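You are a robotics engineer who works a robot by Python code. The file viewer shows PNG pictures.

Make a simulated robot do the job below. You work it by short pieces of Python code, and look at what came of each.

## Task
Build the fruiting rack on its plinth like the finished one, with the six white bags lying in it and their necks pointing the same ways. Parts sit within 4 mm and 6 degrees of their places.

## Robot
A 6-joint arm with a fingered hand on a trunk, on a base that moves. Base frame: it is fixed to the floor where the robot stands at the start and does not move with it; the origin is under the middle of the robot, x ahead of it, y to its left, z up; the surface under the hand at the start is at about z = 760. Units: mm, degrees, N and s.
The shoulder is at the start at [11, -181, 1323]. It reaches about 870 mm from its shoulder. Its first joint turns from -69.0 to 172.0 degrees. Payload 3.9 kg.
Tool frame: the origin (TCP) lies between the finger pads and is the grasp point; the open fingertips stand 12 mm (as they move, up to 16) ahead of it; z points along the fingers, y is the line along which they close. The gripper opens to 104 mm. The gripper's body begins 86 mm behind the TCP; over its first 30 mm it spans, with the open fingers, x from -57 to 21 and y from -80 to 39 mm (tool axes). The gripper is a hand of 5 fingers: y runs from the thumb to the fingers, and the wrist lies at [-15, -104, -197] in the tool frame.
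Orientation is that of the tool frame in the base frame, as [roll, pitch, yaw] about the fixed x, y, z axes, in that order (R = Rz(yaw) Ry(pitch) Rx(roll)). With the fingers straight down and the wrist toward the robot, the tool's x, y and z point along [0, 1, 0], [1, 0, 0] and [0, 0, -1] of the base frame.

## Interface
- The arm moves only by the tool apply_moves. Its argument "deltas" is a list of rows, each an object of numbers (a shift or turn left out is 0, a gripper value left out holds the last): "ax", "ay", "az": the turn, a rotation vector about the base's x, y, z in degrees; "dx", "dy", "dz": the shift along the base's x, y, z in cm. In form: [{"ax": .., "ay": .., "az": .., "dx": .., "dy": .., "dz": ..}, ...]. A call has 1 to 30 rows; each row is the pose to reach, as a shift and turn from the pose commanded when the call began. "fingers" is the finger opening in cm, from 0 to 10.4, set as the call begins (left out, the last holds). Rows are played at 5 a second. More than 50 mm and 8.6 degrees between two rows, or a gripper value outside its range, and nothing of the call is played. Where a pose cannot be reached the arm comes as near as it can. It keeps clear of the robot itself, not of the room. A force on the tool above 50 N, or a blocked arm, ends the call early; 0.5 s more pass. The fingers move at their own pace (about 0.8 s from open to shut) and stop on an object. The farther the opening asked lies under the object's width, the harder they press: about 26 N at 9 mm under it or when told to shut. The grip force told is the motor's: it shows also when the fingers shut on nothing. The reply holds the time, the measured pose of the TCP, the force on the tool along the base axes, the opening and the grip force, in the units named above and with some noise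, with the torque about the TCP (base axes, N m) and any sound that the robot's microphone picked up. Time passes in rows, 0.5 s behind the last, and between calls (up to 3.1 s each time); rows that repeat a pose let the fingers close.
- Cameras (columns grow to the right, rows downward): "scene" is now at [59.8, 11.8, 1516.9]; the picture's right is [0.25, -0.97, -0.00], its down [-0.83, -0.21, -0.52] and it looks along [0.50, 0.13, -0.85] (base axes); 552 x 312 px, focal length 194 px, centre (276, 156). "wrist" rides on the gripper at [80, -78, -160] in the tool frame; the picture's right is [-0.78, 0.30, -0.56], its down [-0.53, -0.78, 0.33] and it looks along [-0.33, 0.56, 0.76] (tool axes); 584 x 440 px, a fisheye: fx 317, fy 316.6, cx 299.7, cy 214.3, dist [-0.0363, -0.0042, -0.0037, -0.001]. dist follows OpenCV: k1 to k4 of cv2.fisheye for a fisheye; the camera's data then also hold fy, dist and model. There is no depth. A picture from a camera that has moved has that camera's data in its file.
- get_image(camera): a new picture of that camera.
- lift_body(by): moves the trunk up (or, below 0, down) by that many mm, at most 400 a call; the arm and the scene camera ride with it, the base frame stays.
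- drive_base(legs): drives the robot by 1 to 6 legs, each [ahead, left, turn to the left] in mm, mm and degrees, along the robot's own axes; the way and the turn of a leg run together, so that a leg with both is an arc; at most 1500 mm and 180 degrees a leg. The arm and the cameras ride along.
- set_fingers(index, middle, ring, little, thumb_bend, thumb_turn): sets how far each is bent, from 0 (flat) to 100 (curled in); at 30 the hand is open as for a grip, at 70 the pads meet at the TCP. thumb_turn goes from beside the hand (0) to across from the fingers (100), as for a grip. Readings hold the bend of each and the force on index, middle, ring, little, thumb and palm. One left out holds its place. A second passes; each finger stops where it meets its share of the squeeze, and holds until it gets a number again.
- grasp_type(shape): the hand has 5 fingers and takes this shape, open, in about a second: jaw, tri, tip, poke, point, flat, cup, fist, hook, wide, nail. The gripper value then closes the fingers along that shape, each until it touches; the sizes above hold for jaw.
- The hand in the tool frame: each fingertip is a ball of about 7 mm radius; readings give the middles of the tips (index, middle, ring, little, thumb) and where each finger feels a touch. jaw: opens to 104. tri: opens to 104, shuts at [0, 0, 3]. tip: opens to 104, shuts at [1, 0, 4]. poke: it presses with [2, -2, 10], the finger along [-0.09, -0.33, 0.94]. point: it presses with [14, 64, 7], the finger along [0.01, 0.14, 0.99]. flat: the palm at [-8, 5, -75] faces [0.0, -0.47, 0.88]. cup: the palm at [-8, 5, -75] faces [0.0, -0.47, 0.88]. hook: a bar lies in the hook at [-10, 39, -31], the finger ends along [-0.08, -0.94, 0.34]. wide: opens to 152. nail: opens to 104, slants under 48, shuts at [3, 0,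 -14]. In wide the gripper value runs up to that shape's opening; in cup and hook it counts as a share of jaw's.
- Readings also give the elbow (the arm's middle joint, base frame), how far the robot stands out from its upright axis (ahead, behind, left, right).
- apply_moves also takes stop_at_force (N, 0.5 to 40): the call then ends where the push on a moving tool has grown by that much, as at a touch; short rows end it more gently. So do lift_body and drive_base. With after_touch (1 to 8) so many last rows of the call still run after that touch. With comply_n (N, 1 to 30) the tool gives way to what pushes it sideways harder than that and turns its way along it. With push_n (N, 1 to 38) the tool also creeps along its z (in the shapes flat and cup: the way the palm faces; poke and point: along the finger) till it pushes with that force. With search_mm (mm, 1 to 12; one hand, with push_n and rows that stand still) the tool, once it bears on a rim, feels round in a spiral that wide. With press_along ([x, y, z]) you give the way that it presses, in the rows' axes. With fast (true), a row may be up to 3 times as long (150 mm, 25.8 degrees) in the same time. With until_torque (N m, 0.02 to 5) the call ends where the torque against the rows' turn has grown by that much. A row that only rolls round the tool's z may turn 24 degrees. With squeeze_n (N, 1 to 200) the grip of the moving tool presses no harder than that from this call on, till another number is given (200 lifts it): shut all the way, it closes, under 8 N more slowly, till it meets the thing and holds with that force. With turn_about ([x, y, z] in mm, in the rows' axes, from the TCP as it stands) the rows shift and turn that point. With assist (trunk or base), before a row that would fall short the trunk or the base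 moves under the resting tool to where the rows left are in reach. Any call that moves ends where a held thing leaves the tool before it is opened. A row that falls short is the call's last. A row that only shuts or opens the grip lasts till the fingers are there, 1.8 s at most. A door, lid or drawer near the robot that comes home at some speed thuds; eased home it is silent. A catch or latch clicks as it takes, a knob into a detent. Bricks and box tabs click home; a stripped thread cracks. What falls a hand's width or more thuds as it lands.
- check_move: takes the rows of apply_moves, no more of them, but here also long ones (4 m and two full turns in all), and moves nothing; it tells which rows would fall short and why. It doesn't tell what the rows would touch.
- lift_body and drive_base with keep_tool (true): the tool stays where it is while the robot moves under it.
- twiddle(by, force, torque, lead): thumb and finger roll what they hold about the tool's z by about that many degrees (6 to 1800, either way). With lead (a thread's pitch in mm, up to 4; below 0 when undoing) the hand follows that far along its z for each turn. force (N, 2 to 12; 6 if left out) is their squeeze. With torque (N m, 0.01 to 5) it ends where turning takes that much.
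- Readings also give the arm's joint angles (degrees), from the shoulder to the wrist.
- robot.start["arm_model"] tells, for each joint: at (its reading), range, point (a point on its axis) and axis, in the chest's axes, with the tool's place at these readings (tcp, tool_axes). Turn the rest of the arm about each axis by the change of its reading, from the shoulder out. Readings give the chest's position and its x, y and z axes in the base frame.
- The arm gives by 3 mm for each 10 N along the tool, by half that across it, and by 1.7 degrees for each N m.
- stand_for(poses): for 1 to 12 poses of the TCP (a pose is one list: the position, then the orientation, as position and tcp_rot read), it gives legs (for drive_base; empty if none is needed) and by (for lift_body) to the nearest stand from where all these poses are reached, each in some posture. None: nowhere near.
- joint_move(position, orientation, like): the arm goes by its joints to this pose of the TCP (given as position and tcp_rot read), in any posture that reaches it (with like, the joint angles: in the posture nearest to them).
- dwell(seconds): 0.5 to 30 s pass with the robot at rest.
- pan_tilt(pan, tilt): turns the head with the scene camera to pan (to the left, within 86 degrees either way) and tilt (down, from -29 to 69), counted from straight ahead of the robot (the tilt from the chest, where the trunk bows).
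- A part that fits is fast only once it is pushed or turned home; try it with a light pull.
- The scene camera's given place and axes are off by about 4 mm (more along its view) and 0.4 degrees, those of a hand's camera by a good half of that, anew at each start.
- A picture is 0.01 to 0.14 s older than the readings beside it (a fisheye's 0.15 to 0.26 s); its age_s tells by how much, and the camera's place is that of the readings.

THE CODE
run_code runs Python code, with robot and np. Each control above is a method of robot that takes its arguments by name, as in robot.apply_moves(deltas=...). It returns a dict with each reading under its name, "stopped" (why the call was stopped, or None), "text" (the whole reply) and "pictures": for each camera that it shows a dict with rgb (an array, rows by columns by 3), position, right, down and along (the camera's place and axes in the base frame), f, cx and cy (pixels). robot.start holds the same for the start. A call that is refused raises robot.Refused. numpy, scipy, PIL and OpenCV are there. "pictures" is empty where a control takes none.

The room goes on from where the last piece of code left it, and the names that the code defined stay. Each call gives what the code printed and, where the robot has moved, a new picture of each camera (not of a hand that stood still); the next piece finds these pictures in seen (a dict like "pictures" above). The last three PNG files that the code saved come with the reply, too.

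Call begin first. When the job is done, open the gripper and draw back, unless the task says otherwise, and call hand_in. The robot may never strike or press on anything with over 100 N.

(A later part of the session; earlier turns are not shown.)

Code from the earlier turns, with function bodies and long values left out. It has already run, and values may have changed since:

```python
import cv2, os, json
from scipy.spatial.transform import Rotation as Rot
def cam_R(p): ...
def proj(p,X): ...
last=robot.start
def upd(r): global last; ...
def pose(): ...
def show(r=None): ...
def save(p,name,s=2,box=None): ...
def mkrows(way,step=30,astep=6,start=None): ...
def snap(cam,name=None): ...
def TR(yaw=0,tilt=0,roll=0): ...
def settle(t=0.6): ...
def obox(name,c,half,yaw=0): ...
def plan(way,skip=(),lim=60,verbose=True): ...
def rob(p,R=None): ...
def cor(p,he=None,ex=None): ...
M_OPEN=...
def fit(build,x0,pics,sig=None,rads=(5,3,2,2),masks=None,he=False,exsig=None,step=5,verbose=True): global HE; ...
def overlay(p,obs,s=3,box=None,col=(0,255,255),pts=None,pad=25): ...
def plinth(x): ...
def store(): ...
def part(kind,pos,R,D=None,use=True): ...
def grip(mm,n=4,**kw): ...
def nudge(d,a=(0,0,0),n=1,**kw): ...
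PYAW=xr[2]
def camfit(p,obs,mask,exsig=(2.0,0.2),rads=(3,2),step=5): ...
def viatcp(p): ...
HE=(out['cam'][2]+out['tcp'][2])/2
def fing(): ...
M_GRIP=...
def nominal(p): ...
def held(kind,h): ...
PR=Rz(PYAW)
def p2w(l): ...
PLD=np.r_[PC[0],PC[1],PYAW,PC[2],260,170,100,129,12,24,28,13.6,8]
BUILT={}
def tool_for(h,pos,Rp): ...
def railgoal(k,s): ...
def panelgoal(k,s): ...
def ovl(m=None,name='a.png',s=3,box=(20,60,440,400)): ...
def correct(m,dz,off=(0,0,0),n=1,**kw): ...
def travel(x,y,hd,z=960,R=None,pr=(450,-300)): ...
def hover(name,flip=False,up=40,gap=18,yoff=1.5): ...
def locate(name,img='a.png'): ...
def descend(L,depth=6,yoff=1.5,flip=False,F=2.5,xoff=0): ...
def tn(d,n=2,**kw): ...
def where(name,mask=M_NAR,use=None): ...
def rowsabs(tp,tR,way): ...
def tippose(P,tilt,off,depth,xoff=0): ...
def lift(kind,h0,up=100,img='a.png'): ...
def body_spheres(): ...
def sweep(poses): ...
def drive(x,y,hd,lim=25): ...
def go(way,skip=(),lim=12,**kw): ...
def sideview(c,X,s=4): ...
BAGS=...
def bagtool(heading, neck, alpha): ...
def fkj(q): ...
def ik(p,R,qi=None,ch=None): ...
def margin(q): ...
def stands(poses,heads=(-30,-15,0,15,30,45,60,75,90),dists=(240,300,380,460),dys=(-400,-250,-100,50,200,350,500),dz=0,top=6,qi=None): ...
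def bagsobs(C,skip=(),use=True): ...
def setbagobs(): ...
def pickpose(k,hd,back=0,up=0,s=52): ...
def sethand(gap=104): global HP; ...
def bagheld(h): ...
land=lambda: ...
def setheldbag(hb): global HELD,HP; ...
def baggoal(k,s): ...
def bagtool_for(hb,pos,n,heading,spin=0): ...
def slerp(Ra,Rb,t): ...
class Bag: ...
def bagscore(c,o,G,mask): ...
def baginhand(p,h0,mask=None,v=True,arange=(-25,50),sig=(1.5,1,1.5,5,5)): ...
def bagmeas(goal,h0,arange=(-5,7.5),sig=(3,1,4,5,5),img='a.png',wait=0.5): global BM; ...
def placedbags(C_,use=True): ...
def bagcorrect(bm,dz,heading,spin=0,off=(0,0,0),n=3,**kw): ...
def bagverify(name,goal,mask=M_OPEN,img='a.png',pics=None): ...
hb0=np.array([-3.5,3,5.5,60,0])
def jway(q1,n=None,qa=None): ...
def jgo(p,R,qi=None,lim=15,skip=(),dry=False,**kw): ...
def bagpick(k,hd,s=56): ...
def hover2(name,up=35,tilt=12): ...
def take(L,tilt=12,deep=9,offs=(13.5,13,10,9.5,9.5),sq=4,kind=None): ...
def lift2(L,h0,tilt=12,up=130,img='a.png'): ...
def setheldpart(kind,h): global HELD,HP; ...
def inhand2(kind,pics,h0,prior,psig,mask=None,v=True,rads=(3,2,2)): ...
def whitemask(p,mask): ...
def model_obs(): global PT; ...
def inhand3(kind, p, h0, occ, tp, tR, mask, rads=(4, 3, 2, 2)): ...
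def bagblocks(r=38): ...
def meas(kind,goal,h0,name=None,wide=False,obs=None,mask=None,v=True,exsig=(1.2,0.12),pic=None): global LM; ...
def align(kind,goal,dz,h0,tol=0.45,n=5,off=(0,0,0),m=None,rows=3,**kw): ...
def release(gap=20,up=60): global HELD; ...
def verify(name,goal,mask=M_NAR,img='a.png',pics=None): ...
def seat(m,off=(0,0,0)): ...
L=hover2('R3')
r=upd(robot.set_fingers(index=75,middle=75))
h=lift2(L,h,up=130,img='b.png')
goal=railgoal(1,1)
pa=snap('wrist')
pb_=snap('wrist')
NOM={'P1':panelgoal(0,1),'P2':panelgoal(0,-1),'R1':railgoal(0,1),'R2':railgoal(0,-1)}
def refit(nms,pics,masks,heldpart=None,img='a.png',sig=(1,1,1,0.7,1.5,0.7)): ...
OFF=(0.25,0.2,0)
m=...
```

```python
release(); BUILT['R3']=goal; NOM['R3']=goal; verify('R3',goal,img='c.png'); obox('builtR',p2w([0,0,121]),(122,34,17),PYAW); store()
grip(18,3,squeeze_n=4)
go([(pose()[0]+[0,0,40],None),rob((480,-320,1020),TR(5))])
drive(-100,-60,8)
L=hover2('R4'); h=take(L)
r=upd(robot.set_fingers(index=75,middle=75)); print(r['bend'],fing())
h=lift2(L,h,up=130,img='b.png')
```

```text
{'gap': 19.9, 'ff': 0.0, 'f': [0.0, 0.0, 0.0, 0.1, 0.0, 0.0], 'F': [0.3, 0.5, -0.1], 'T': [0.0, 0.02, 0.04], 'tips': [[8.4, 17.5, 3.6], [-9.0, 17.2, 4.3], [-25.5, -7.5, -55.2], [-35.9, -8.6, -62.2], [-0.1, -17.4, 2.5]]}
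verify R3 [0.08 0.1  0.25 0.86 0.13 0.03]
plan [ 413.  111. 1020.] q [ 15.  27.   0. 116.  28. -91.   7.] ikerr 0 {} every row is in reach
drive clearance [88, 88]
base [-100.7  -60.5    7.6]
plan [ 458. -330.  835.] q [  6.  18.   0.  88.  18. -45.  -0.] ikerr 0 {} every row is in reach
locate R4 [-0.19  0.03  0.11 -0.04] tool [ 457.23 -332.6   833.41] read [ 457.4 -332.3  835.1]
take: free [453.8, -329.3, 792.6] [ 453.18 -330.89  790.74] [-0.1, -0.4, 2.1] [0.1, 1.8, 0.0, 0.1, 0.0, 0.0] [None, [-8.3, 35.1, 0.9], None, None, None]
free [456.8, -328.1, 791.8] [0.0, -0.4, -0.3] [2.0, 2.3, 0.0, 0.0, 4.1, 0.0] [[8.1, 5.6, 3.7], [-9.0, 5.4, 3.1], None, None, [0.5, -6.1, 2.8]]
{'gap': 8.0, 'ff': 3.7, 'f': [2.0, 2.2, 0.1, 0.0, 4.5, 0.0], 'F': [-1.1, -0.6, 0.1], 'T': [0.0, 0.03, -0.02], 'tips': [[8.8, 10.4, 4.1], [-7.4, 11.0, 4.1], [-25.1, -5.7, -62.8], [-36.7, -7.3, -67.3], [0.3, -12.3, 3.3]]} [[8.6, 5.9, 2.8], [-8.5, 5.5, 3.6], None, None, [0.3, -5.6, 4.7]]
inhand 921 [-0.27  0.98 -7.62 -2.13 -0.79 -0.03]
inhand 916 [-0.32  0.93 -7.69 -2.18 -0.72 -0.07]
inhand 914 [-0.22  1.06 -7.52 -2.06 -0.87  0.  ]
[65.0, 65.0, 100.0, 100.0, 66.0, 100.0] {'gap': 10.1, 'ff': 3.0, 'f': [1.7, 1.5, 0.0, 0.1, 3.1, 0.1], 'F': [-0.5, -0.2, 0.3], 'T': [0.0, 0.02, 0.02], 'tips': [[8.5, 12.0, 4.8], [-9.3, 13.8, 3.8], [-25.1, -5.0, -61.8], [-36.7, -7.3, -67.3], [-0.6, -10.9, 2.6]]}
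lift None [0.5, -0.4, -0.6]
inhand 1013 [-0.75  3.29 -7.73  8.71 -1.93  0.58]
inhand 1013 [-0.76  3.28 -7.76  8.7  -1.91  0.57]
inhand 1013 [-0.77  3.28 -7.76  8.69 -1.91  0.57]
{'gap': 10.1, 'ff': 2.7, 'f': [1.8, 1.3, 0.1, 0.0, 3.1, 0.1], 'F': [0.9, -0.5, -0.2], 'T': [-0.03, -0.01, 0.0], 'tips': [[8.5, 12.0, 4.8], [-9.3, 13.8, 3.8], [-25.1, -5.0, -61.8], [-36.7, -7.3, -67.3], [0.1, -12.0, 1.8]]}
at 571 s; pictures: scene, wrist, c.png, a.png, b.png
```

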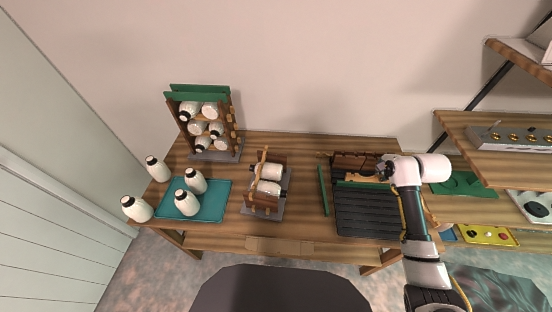

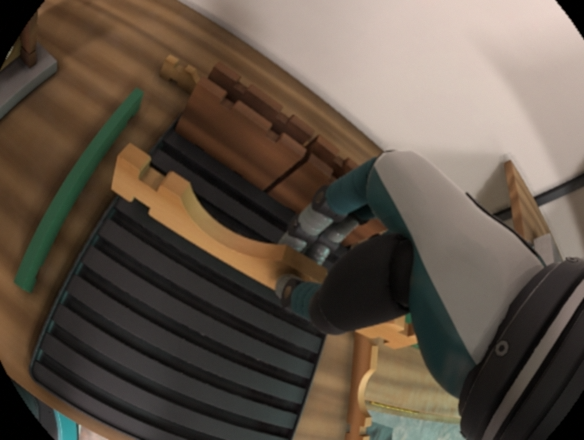

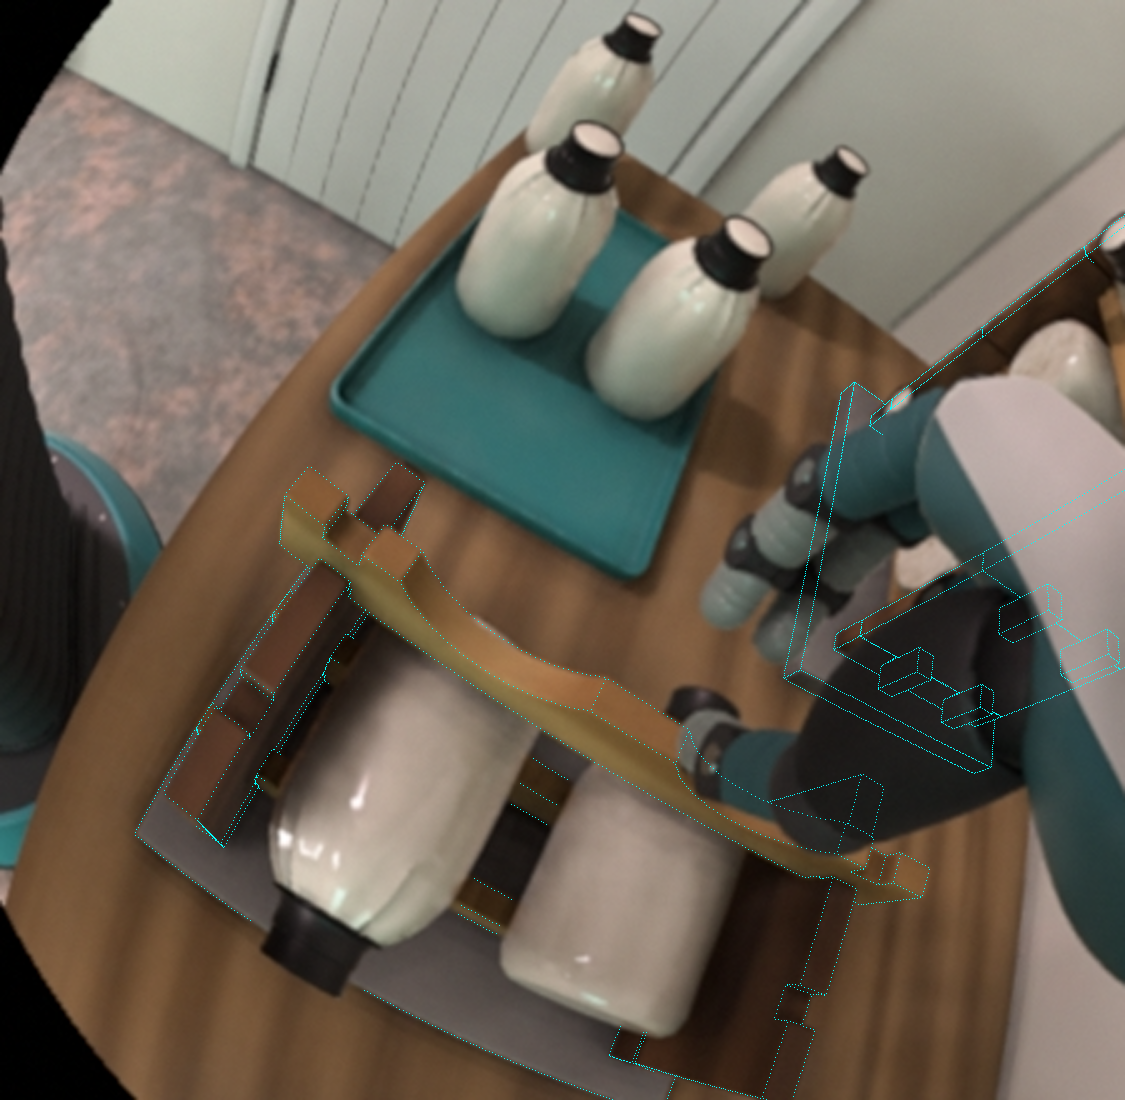

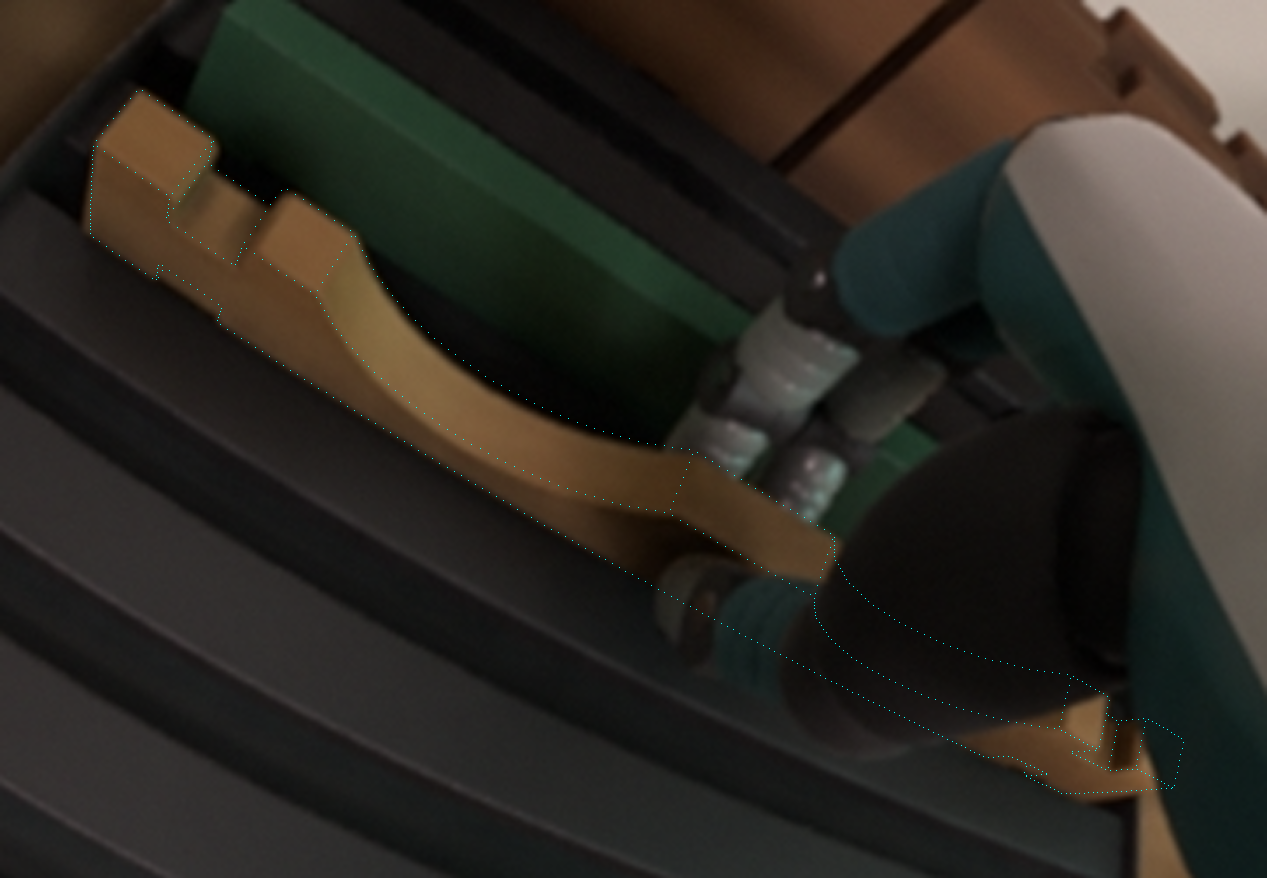

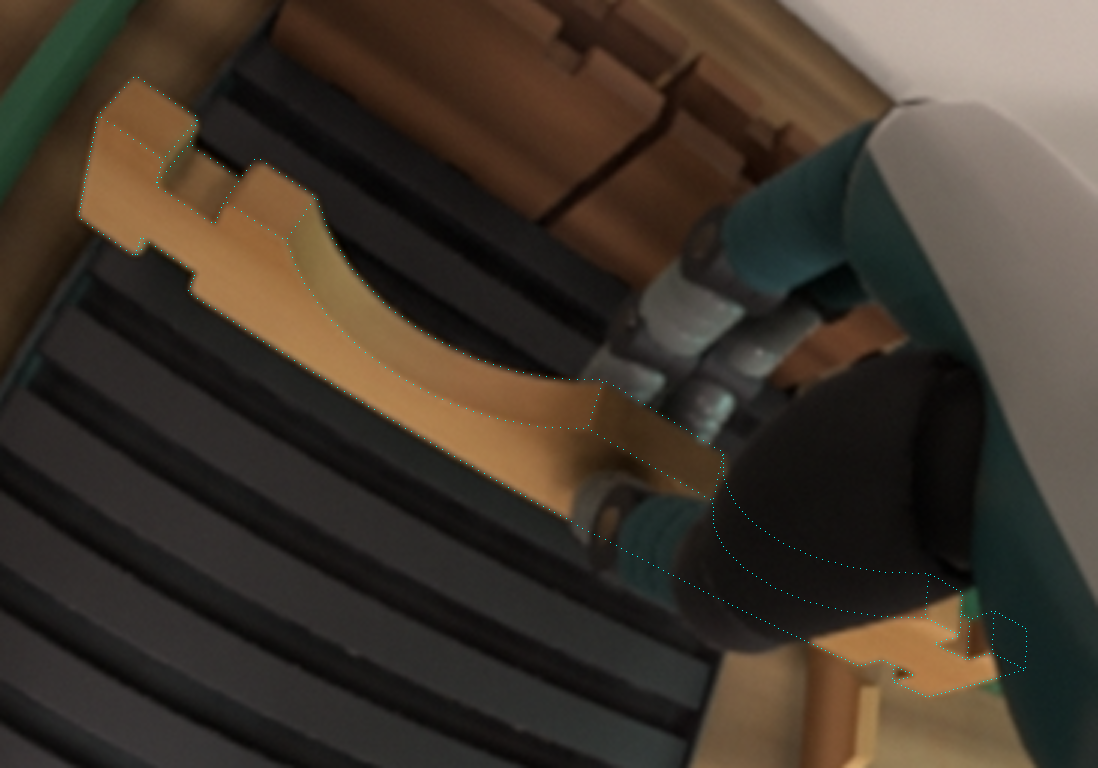

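```python
HPR=np.r_[h[:3],7,0,0]
go(rob((470,-300,1010),TR(10)))
drive(-160,-10,42)
goal=railgoal(1,-1)
go(tool_for(h,goal[0]+[0,0,70],goal[1]),lim=10)
m=meas('R',goal,h,wide=True); correct(m,22,OFF,n=4,stop_at_force=3); m=align('R',goal,21,m['h'],tol=1.0,n=3,off=OFF)
if np.abs(m['E'][:,:2]-OFF[:2]).max()<1.6: m=seat(m,OFF)
ovl()
```

```text
plan [ 405. -296. 1010.] q [ 13.  26.   0. 118.  29. -91.   4.] ikerr 0 {} every row is in reach
drive clearance [59, 59]
base [-163.1   -8.8   41.9]
plan [390.  58. 982.] q [  8.  47.   0. 107.  78. -73. -35.] ikerr 0 {'builtP': (52, 22), 'builtR': (34, 20)} every row is in reach
h [-0.93  2.62 -8.43  7.17 -1.74  0.47] | err ends [-1.62 -0.02 68.48] [-1.62 -0.15 68.22] rot [ 1.42  0.07 -0.04] F [0.4, 0.1, -0.5] cam shift [ 0.18 -0.15 -1.47]
h [-0.91  2.84 -7.75  7.34 -1.71  0.53] | err ends [ 0.16  1.17 22.28] [ 0.16  0.81 22.21] rot [ 0.35  0.02 -0.1 ] F [-0.6, 0.2, -0.6] cam shift [-0.23 -0.93 -1.81]
drop: free []
h [-0.95  2.82 -7.71  7.35 -1.59  0.49] | err ends [ 0.37  0.17 10.54] [ 0.37 -0.09  9.84] rot [-0.32  0.2  -0.07] F [0.6, 0.5, -0.2] cam shift [ 0.94 -0.01 -1.19]
drop: stopped in row 6: the force on the tool  []
h [-0.73  2.71 -8.73  6.42 -1.71  0.74] | err ends [ 0.41  0.44 -0.27] [0.41 0.89 0.6 ] rot [ 0.95 -0.25  0.13] F [0.0, -0.3, 0.3] cam shift [ 0.29 -0.37 -0.54]
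{'gap': 9.8, 'ff': 3.0, 'f': [1.8, 1.3, 0.0, 0.1, 3.5, 0.0], 'F': [0.0, -0.3, 0.3], 'T': [0.0, 0.01, -0.02], 'tips': [[7.7, 12.6, 5.6], [-9.3, 13.8, 3.8], [-25.1, -5.0, -61.8], [-36.7, -7.3, -67.3], [1.0, -10.6, 2.4]]}
at 586 s; pictures: scene, wrist, a.png
```

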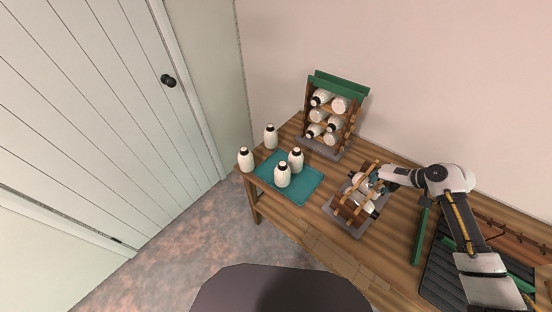

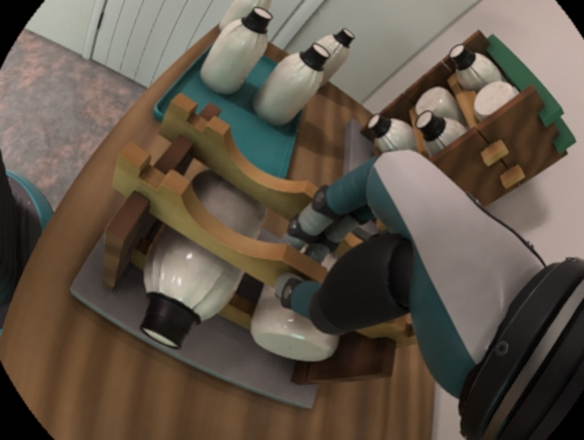

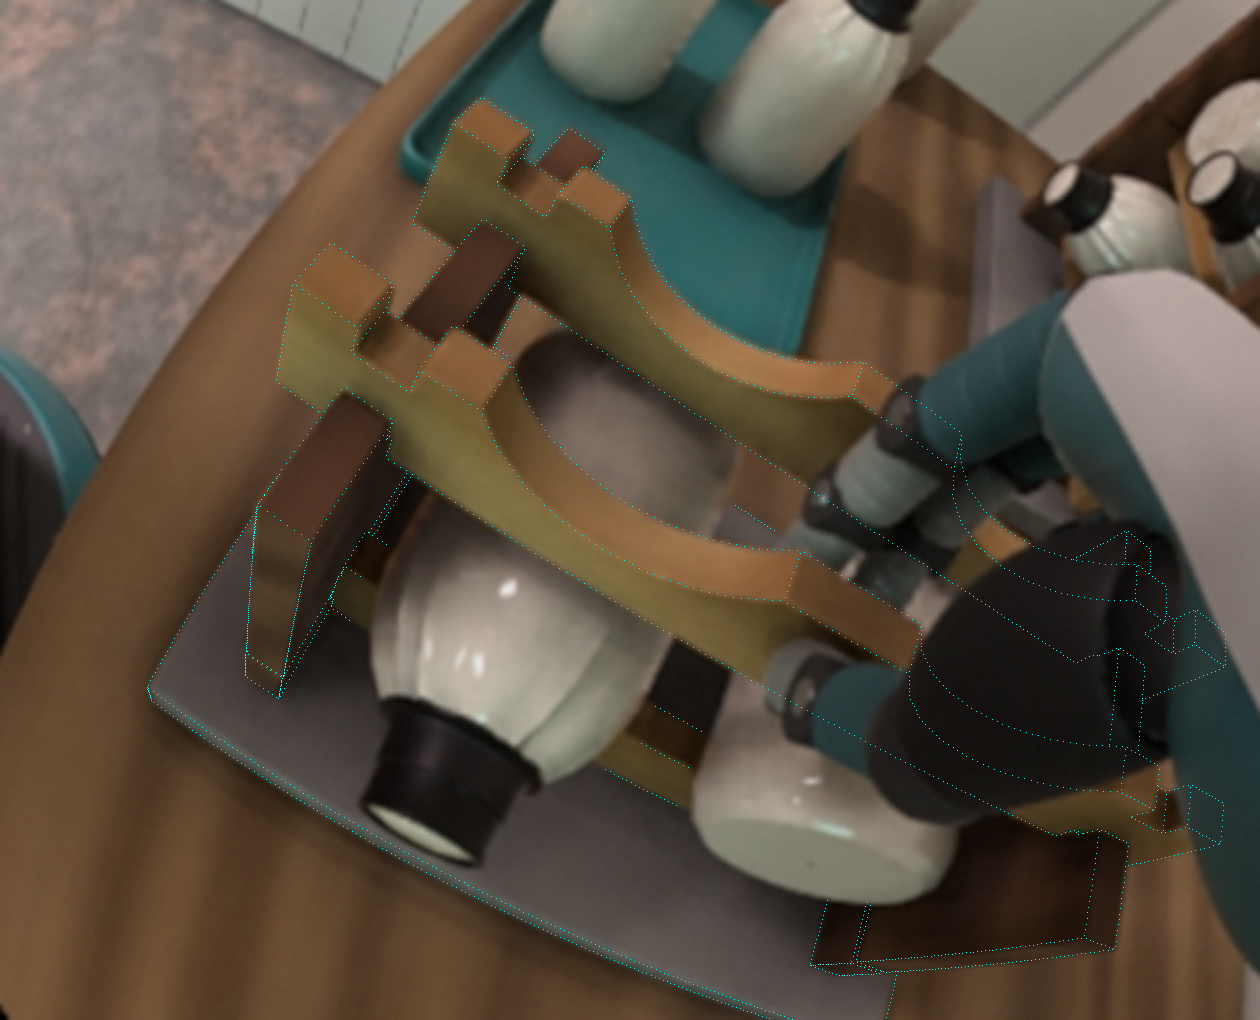

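```python
release(); BUILT['R4']=goal; NOM['R4']=goal; verify('R4',goal,img=None); store()
grip(104,3,squeeze_n=10); sethand(104)
go([(pose()[0]+[0,0,45],None),rob((470,-300,1040),TR(0))])
hd=-25
for k in 'AC': print('pick',k); stands([pickpose(k,hd,80,35,56),pickpose(k,hd,0,0,56),pickpose(k,hd,0,200,56)],top=3,heads=(0,10,20,30),dists=(240,300,380,440),dys=(150,250,320,360))
gp,gn,neck=baggoal(1,1); print(gp,gn)
print('place'); res=stands([bagtool_for(hb0,gp+[0,0,110],gn,180+PYAW,0),bagtool_for(hb0,gp,gn,180+PYAW,0)],heads=(45,60,75,90),dists=(240,300,380),dys=(-400,-300,-200,-100,0),top=5)
```

```text
{'gap': 21.4, 'ff': 0.1, 'f': [0.0, 0.1, 0.0, 0.1, 0.1, 0.0], 'F': [0.5, 0.1, 0.4], 'T': [-0.03, -0.02, -0.01], 'tips': [[8.5, 16.4, 4.3], [-9.5, 15.9, 3.4], [-24.7, -7.0, -55.3], [-36.8, -7.8, -62.1], [0.2, -17.5, 2.8]]}
verify R4 [ 0.25  0.31  0.07  0.98 -0.11  0.21]
plan [ 387.   82. 1040.] q [ 17.  21.   0. 121.  19. -99.  11.] ikerr 0 {} every row is in reach
pick A
  40 (-332, 673, 10) [[-8, 53, 80, 115, -23, 3], [5, 35, 66, 102, -28, -4], [-10, 57, 104, 61, -21, 65]]
  37 (-277, 713, 0) [[-1, 47, 78, 109, -35, 1], [8, 32, 66, 99, -37, -7], [-3, 51, 105, 74, -32, 47]]
  33 (-271, 673, 0) [[-5, 45, 88, 98, -30, 11], [4, 28, 75, 89, -33, 1], [-4, 45, 110, 61, -35, 55]]
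pick C
  40 (-264, 616, 20) [[-22, 56, 92, 96, -4, 30], [-4, 36, 76, 90, -15, 14], [-22, 60, 104, 16, -12, 114]]
  36 (-324, 616, 20) [[-5, 49, 78, 96, -17, 21], [12, 34, 58, 99, -23, -1], [-2, 51, 97, 48, -25, 74]]
  35 (-198, 726, 0) [[4, 45, 75, 105, -37, 2], [13, 30, 61, 98, -38, -9], [2, 47, 101, 73, -36, 44]]
[437.66  88.76 940.78] [ 0.01 -1.    0.  ]
place
  35 (-10, -217, 75) [[0, 79, 109, 119, -67, -105], [0, 58, 101, 101, -75, -110]]
  31 (-70, -217, 75) [[9, 71, 95, 115, -82, -110], [8, 57, 87, 101, -84, -119]]
  26 (-138, -317, 90) [[14, 75, 66, 116, -88, -122], [20, 61, 54, 102, -89, -133]]
  24 (-97, -17, 60) [[-12, 94, 96, 140, -75, -136], [-2, 66, 91, 112, -86, -133]]
  22 (-23, -117, 60) [[13, 59, 110, 107, -91, -103], [8, 46, 102, 93, -93, -114]]
at 599 s; pictures: scene, wrist
```

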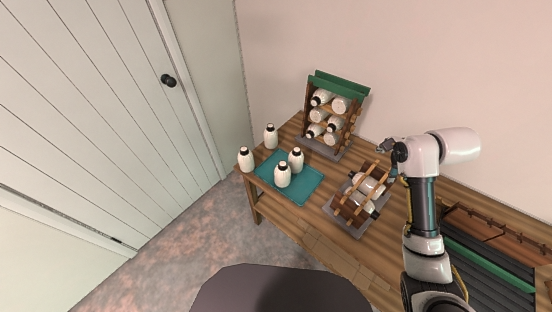

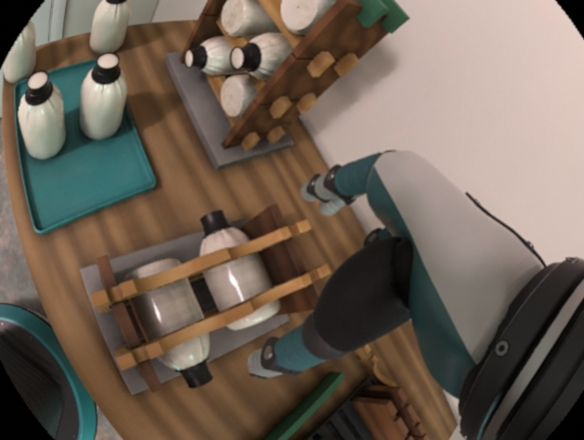

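```python
def bagpre(k,hd,stand,via=None):
    if stand: drive(*stand)
    p,R=pickpose(k,hd,80,35,56)
    go((via or [])+[(p+[-10,0,90],R),(p,R)]); settle(); show()
    pb=snap('wrist'); c=camfit(viatcp(pb),model_obs(),M_OPEN,exsig=(1,0.1),step=8); pc=uncor(c)
    bb=lambda x:[Bag(np.array(BAGS[k])+[x[0],x[1],50],[0,0,1],c['position'])]
    x,_=fit(bb,np.zeros(2),[pc],sig=[3,3],masks=[M_OPEN],rads=(7,4,3,2),step=2,verbose=False); print('bag',k,'shift',x)
    BAGS[k][0]+=x[0]; BAGS[k][1]+=x[1]
    save(overlay(c,bagsobs(c['position']),2,(0,0,584,440)),'a.png',1)
def uncor(c):
    Rn=cam_R(c)@Rot.from_rotvec(np.radians(HE[3:])).as_matrix().T; pc=dict(c); pc['position']=c['position']-Rn@HE[:3]; pc['right'],pc['down'],pc['along']=Rn.T; return pc
bagpre('A',hd,(-290,660,5))
```

```text
drive clearance [102, 107]
base [-292.2  658.6    5.5]
plan [207. 311. 896.] q [-12.  50.   0.  90. 104. -21.  12.] ikerr 0 {'bagA': (52, 4)} every row is in reach
t 610.2 pos [206.2, 313.7, 896.0] rot [179.7, -60.0, 65.2] F [0.4, 0.8, -0.3] T [-0.01, -0.01, 0.02] gap 98.0 ff 0.0 [0.0, 0.1, 0.1, 0.0, 0.0, 0.0] stop None
   q [-12.7, 49.9, 0.0, 92.1, 99.8, -19.6, 15.4] elbow [-251.5, 225.8, 1109.0] base [-292.2, 658.6, 5.5] trunk [-426.0, 31.0]
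bag A shift [0.59 0.44]
at 610 s; pictures: scene, wrist, a.png
```

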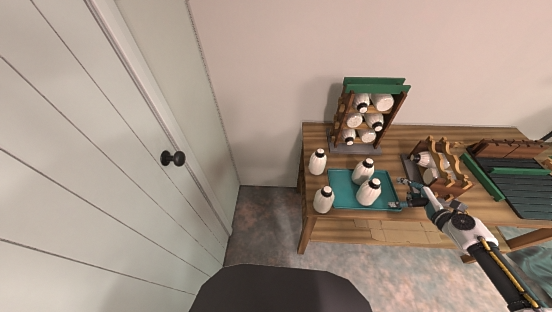

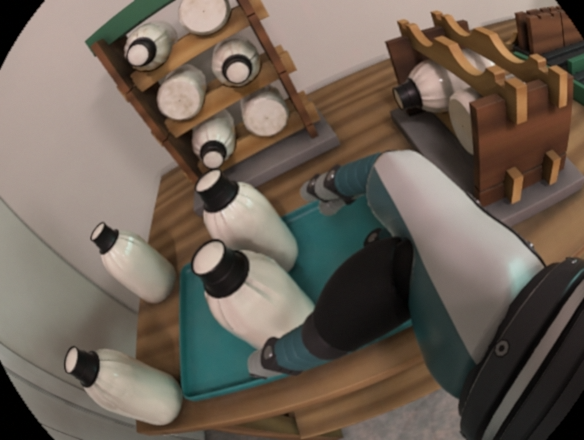

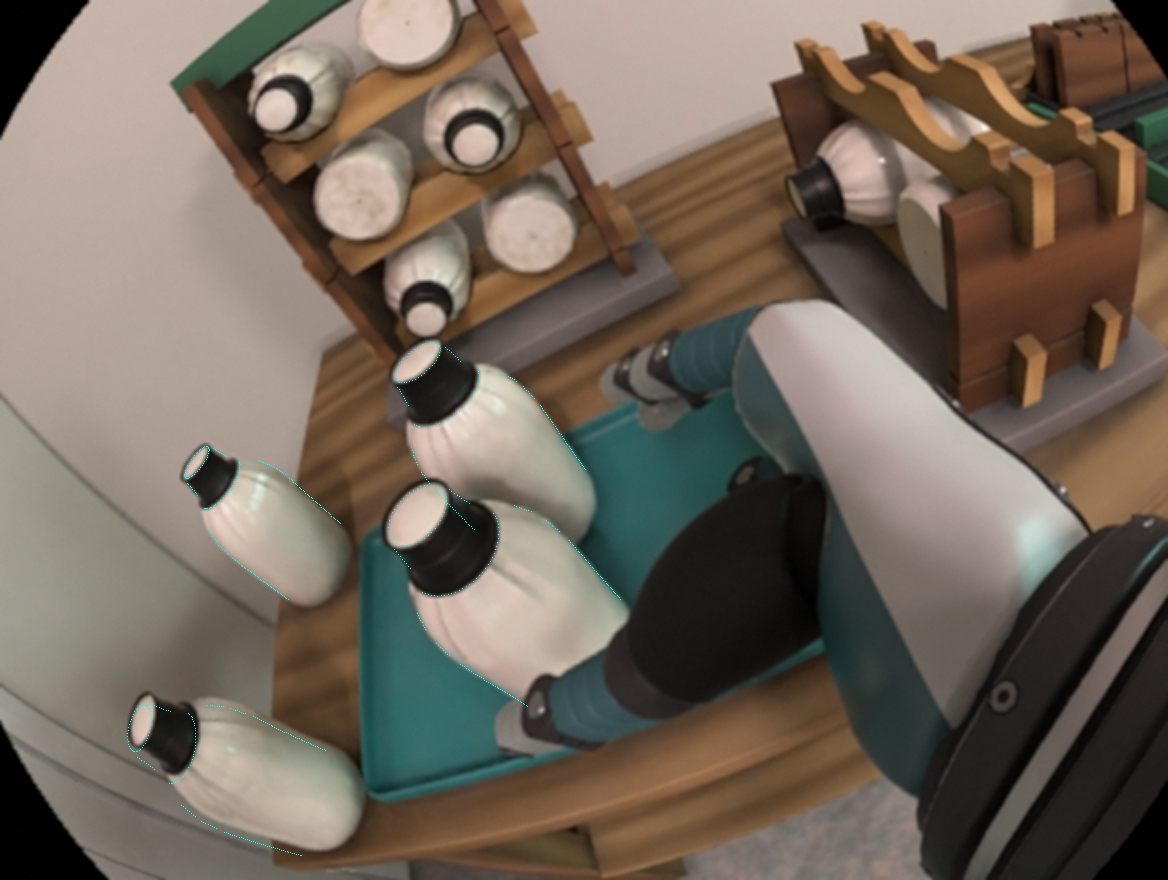

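```python
def baglift(k,hb,z):
    nudge((0,0,20),n=4); r=settle(0.5); print(fing()); hb,im=baginhand(snap('wrist'),hb,arange=(-7.5,7.5),sig=(1,1,1,5,5)); save(im,'a.png',1)
    f=last['finger forces']; assert min(f[0],f[1])>2 and f[4]>6
    del BAGS[k]; setbagobs(); sethand(72); setheldbag(hb)
    p,R=pose(); go(([p[0]-8,p[1]-15,z],R),skip=('table',),lim=3,step=20); return hb
hb,im=bagpick('A',hd); hb=baglift('A',hb,1030); show()
```

```text
plan [235. 376. 821.] q [ -0.  31.   0.  78.  90. -27.   5.] ikerr 0 {'table': (35, 7), 'bagC': (6, 0), 'bagCn': (41, 0)} every row is in reach
[44.0, 44.0, 100.0, 100.0, 45.0, 99.0] {'gap': 67.0, 'ff': 10.2, 'f': [4.5, 4.4, 0.0, 0.1, 9.3, 0.0], 'F': [-1.2, 0.8, -0.7], 'T': [0.02, 0.03, 0.01], 'tips': [[8.8, 41.1, 3.6], [-8.4, 41.1, 3.9], [-24.5, -6.1, -63.8], [-36.4, -6.7, -69.2], [0.3, -41.0, 3.3]]} [[9.5, 35.4, 3.3], [-8.5, 35.7, 2.9], None, None, [0.0, -35.8, 2.6]]
bag in hand [-5.65  1.16  5.66 59.84 -0.36] [np.float64(12.8), np.float64(12.8), np.float64(12.8), np.float64(12.8)]
{'gap': 66.2, 'ff': 10.0, 'f': [4.9, 4.4, 0.0, 0.0, 9.4, 0.0], 'F': [0.2, -0.7, -3.4], 'T': [-0.02, -0.03, 0.02], 'tips': [[7.8, 40.7, 4.7], [-8.4, 41.1, 3.9], [-25.7, -4.6, -66.0], [-37.2, -6.5, -71.1], [-0.9, -40.6, 3.2]]}
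bag in hand [-6.55  0.98  4.91 60.97 -0.81] [np.float64(12.3), np.float64(12.2), np.float64(12.2), np.float64(12.2)]
plan [ 227.  359. 1030.] q [-17.  60.   0. 112.  53. -19.  75.] ikerr 0 {'bagC': (26, 0), 'bagCn': (39, 0)} every row is in reach
t 622.1 pos [226.0, 357.8, 1030.2] rot [-179.9, -60.0, 64.8] F [-0.2, 0.4, -4.0] T [-0.02, -0.01, -0.02] gap 67.6 ff 10.4 [4.6, 4.2, 0.0, 0.0, 8.9, 0.0] stop None
   q [-16.9, 59.3, 0.0, 113.2, 50.2, -19.2, 76.4] elbow [-255.7, 191.7, 1153.0] base [-292.2, 658.6, 5.5] trunk [-426.0, 31.0]
at 622 s; pictures: scene, wrist, a.png
```

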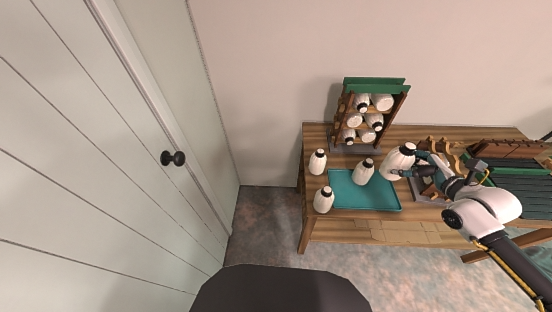

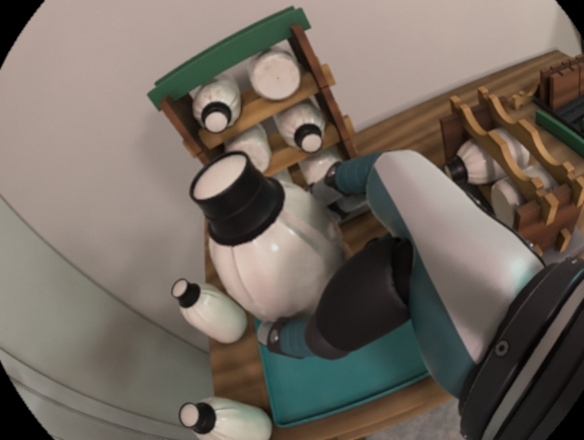

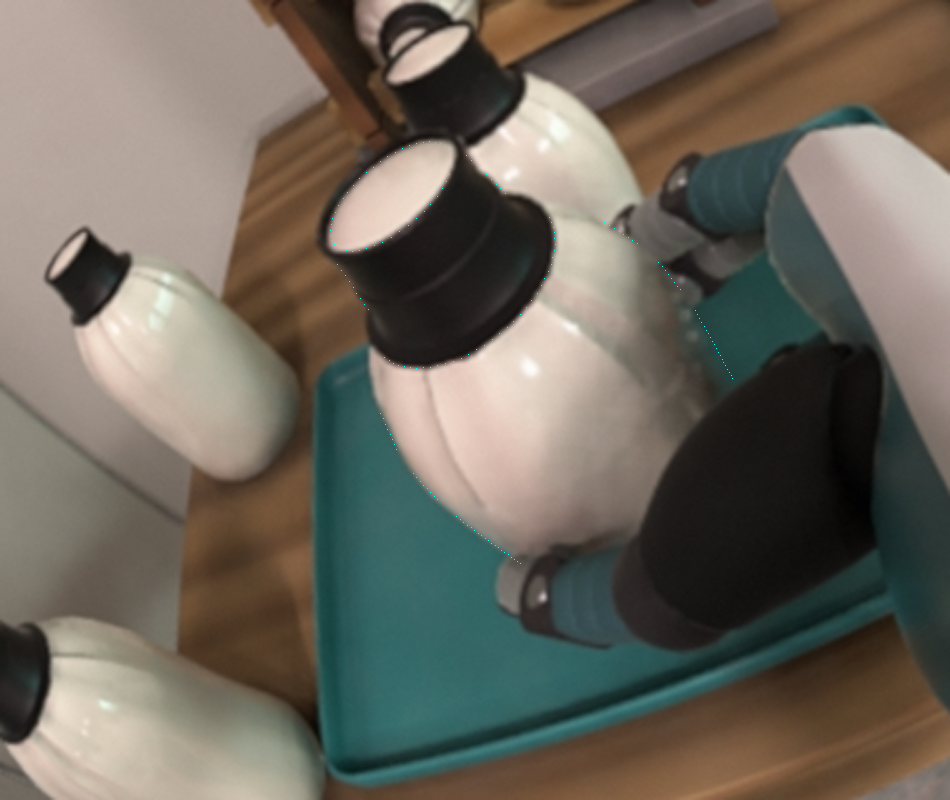

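```python
drive(-240,400,5)
drive(-70,-217,75)
goal=(gp,gn); hb,im=baginhand(snap('wrist'),hb,arange=(-7.5,15),sig=(1,1,1,5,5)); print(fing()); show()
H_,SP=180+PYAW,0
p1,R1=bagtool_for(hb,gp+[0,0,100],gn,H_,SP)
jgo(p1,R1,qi=[9,71,0,95,115,-82,-110],dry=True)
```

```text
drive clearance [38, 38]
base [-235.4  400.9    5.9]
drive clearance [-18, 41]
base [ -66.9 -216.2   74.5]
bag in hand [-6.92  0.72  4.48 59.82 -0.45] [np.float64(12.1), np.float64(12.1), np.float64(12.1), np.float64(10.5)]
{'gap': 66.4, 'ff': 9.4, 'f': [4.8, 4.0, 0.0, 0.0, 8.9, 0.0], 'F': [1.1, 0.6, -2.5], 'T': [0.0, -0.01, 0.0], 'tips': [[8.4, 40.3, 4.2], [-8.4, 41.1, 3.9], [-25.7, -4.6, -66.0], [-37.2, -6.5, -71.1], [0.0, -41.7, 2.6]]}
t 633.9 pos [399.5, 155.7, 1030.7] rot [179.9, -60.1, 133.7] F [1.1, 0.6, -2.5] T [0.0, -0.01, 0.0] gap 66.4 ff 9.4 [4.8, 4.0, 0.0, 0.0, 8.9, 0.0] stop None
   q [-17.0, 59.6, 0.0, 113.1, 50.4, -18.9, 76.5] elbow [381.4, -352.2, 1158.6] base [-66.9, -216.2, 74.5] trunk [-426.0, 31.0]
plan [ 438.   81. 1041.] q [   7.   71.    0.   97.  114.  -79. -110.] ikerr 0 {'builtB': (37, 19), 'builtP': (17, 19), 'builtR': (-1, 19)} every row is in reach
[[404.0, 152.0, 1020.0], [412.0, 146.0, 1009.0], [419.0, 139.0, 999.0], [426.0, 132.0, 991.0], [431.0, 123.0, 985.0], [437.0, 115.0, 982.0], [441.0, 107.0, 980.0], [445.0, 100.0, 981.0], [447.0, 94.0, 984.0], [449.0, 89.0, 989.0], [450.0, 85.0, 996.0], [449.0, 82.0, 1004.0], [447.0, 81.0, 1015.0], [444.0, 81.0, 1027.0], [438.0, 81.0, 1041.0]]
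at 634 s; pictures: scene, wrist
```

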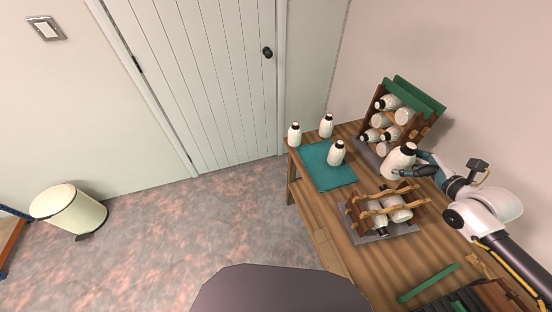

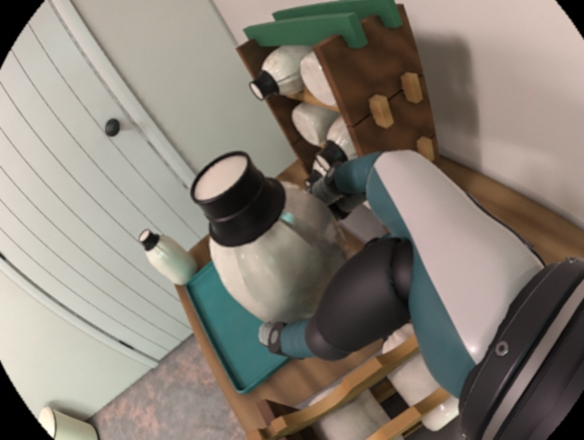

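```python
import inspect
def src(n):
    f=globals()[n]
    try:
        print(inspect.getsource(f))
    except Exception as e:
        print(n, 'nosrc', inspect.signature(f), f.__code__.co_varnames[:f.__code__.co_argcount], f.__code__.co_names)
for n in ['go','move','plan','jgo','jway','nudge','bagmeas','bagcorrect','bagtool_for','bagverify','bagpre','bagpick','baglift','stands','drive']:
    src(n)
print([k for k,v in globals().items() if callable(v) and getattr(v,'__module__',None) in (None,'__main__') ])
```

```text
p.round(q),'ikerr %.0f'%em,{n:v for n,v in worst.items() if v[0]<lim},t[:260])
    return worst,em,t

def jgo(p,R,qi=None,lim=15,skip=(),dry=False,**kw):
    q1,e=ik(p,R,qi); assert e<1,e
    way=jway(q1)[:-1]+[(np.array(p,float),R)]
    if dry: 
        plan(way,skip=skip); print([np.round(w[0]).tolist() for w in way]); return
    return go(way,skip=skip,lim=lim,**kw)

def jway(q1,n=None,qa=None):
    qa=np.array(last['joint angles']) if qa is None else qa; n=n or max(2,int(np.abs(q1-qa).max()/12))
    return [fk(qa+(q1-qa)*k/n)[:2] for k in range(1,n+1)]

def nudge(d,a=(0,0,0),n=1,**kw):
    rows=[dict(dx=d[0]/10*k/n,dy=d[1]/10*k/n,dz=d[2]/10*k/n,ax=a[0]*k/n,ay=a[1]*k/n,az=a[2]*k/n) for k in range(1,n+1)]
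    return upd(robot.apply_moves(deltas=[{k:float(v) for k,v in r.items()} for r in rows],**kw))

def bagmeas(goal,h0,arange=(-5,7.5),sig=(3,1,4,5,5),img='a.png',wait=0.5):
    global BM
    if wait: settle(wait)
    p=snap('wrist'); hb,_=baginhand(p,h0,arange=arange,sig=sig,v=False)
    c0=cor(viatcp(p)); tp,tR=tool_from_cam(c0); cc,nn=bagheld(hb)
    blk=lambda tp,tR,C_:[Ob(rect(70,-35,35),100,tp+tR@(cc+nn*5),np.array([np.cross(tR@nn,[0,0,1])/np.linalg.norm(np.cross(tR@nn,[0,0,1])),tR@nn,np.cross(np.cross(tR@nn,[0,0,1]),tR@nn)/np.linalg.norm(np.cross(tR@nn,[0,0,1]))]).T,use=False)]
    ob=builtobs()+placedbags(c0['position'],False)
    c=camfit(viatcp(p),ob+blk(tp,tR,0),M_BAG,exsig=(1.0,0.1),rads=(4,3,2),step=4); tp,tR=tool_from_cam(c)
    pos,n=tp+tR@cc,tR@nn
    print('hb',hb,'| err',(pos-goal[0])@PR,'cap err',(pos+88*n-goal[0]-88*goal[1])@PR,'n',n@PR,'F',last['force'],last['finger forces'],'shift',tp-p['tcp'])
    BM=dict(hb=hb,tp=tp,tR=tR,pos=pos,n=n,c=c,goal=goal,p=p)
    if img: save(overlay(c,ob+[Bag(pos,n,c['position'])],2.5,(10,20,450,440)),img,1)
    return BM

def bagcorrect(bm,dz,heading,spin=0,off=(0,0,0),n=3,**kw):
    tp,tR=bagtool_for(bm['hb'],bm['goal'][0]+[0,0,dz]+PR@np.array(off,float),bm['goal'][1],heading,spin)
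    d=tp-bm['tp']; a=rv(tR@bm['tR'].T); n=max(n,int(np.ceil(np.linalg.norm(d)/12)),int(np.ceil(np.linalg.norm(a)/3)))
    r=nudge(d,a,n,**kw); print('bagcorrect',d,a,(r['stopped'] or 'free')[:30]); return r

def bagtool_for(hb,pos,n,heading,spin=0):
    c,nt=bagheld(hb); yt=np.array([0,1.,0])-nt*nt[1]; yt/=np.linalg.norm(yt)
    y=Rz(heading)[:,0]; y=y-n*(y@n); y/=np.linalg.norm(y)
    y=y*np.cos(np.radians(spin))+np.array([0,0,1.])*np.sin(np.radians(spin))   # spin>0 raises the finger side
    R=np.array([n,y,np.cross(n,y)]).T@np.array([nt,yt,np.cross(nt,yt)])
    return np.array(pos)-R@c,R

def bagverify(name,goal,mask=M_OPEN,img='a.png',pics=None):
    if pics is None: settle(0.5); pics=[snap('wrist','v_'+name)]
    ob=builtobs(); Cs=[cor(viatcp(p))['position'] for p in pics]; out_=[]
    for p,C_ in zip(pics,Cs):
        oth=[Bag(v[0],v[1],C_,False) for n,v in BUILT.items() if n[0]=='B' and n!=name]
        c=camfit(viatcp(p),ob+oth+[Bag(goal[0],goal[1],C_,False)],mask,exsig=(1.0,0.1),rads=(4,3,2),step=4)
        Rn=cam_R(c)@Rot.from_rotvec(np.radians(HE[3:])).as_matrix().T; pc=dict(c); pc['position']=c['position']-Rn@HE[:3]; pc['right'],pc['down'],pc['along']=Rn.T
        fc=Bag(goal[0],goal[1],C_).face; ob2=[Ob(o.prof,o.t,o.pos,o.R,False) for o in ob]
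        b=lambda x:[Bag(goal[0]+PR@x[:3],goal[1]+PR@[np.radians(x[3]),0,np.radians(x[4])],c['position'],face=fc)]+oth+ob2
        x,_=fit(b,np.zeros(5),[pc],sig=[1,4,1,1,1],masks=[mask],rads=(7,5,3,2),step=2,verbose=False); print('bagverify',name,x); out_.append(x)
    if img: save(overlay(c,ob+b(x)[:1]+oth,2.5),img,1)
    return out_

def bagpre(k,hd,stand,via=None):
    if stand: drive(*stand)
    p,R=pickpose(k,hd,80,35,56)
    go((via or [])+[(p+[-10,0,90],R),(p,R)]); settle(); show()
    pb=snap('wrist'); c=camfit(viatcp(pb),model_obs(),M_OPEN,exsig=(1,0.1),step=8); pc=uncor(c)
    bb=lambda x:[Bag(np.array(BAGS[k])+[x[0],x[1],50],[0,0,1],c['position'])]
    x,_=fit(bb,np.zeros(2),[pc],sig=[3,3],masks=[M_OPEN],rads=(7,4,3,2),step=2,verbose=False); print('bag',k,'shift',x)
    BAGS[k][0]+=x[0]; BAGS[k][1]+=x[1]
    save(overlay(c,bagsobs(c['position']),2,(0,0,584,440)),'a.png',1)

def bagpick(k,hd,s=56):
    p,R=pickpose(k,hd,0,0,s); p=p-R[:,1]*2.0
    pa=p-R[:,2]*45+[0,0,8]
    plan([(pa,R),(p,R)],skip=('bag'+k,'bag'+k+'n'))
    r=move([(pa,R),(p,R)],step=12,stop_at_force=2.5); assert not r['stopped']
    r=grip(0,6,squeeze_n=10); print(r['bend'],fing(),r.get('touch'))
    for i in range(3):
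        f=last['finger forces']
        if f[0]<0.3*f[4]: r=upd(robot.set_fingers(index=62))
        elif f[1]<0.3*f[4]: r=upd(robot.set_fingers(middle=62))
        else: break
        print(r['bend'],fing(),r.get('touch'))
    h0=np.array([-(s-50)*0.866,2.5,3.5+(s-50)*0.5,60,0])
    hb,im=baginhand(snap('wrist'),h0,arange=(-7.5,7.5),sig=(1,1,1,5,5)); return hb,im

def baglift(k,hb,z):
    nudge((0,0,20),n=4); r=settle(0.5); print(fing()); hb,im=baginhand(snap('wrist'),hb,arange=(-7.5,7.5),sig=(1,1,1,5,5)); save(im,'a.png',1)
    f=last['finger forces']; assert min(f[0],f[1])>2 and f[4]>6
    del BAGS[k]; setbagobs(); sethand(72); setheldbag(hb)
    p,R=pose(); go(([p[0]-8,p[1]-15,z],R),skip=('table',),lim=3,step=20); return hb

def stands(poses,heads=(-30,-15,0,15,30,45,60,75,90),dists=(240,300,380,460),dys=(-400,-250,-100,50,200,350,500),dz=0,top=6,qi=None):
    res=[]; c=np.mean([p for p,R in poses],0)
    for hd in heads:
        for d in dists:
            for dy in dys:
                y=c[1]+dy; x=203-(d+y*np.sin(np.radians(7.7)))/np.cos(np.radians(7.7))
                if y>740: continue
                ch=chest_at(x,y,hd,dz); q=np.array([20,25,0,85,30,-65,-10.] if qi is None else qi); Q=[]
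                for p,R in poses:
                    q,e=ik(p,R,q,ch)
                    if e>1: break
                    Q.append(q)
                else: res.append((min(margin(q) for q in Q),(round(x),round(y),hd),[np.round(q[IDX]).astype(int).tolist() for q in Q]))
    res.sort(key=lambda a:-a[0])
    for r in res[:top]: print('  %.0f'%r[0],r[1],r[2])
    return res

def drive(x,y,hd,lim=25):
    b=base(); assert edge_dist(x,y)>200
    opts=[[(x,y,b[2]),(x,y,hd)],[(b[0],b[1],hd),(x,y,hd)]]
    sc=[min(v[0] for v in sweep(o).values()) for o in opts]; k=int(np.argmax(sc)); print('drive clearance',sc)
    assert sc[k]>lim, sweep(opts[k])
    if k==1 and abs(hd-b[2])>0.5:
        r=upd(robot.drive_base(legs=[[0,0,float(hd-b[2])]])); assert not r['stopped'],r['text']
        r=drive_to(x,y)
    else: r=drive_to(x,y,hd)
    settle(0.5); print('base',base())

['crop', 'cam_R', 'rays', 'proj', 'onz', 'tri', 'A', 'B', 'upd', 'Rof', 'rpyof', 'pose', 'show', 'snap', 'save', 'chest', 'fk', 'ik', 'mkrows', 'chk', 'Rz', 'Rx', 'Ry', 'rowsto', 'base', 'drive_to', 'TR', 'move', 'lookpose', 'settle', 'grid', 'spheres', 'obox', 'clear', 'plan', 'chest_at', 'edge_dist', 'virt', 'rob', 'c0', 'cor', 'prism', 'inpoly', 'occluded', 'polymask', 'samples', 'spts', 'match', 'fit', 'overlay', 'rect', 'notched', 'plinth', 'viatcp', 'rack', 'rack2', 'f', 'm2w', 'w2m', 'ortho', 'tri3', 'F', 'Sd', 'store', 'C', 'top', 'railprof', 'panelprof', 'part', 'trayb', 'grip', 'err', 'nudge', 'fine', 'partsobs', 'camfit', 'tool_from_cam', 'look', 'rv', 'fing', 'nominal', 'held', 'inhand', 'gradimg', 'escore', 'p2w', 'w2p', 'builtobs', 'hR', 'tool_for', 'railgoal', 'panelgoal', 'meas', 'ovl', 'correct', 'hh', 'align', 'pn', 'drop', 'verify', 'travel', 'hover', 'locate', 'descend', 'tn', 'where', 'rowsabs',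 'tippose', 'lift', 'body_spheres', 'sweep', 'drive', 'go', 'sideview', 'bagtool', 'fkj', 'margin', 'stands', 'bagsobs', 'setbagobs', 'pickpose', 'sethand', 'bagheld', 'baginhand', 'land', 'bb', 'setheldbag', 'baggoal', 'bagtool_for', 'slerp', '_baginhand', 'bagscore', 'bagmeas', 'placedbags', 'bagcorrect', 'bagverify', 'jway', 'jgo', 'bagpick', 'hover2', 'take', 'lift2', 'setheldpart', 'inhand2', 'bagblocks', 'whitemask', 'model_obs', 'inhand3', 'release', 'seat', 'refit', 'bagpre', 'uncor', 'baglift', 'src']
at 634 s; pictures: none, as the robot has not moved
```

```python
print(hb,goal,p1,H_,SP)
q1,e=ik(p1,R1,[9,71,0,95,115,-82,-110]); print(q1,e)
way=jway(q1)[:-1]+[(p1,R1)]
print([np.round(w[0]).tolist() for w in way])
way2=[(np.array([w[0][0],w[0][1],max(w[0][2],1040)]),w[1]) for w in way]
plan(way2)
print(len(mkrows(way2,30,6)))
```

```text
[-6.92  0.72  4.48 59.82 -0.45] (array([437.66,  88.76, 940.78]), array([ 0.01, -1.  ,  0.  ])) [ 438.41   80.53 1041.17] 180.73006184883567 0
[   7.47   70.65    0.     96.95  113.57  -79.45 -109.72] 0.006493022579014991
[[404.0, 152.0, 1020.0], [412.0, 146.0, 1009.0], [419.0, 139.0, 999.0], [426.0, 132.0, 991.0], [431.0, 123.0, 985.0], [437.0, 115.0, 982.0], [441.0, 107.0, 980.0], [445.0, 100.0, 981.0], [447.0, 94.0, 984.0], [449.0, 89.0, 989.0], [450.0, 85.0, 996.0], [449.0, 82.0, 1004.0], [447.0, 81.0, 1015.0], [444.0, 81.0, 1027.0], [438.0, 81.0, 1041.0]]
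plan [ 438.   81. 1041.] q [   7.   71.    0.   97.  114.  -79. -110.] ikerr 0 {'builtR': (49, 19)} every row is in reach
32
at 634 s; pictures: scene, wrist
```

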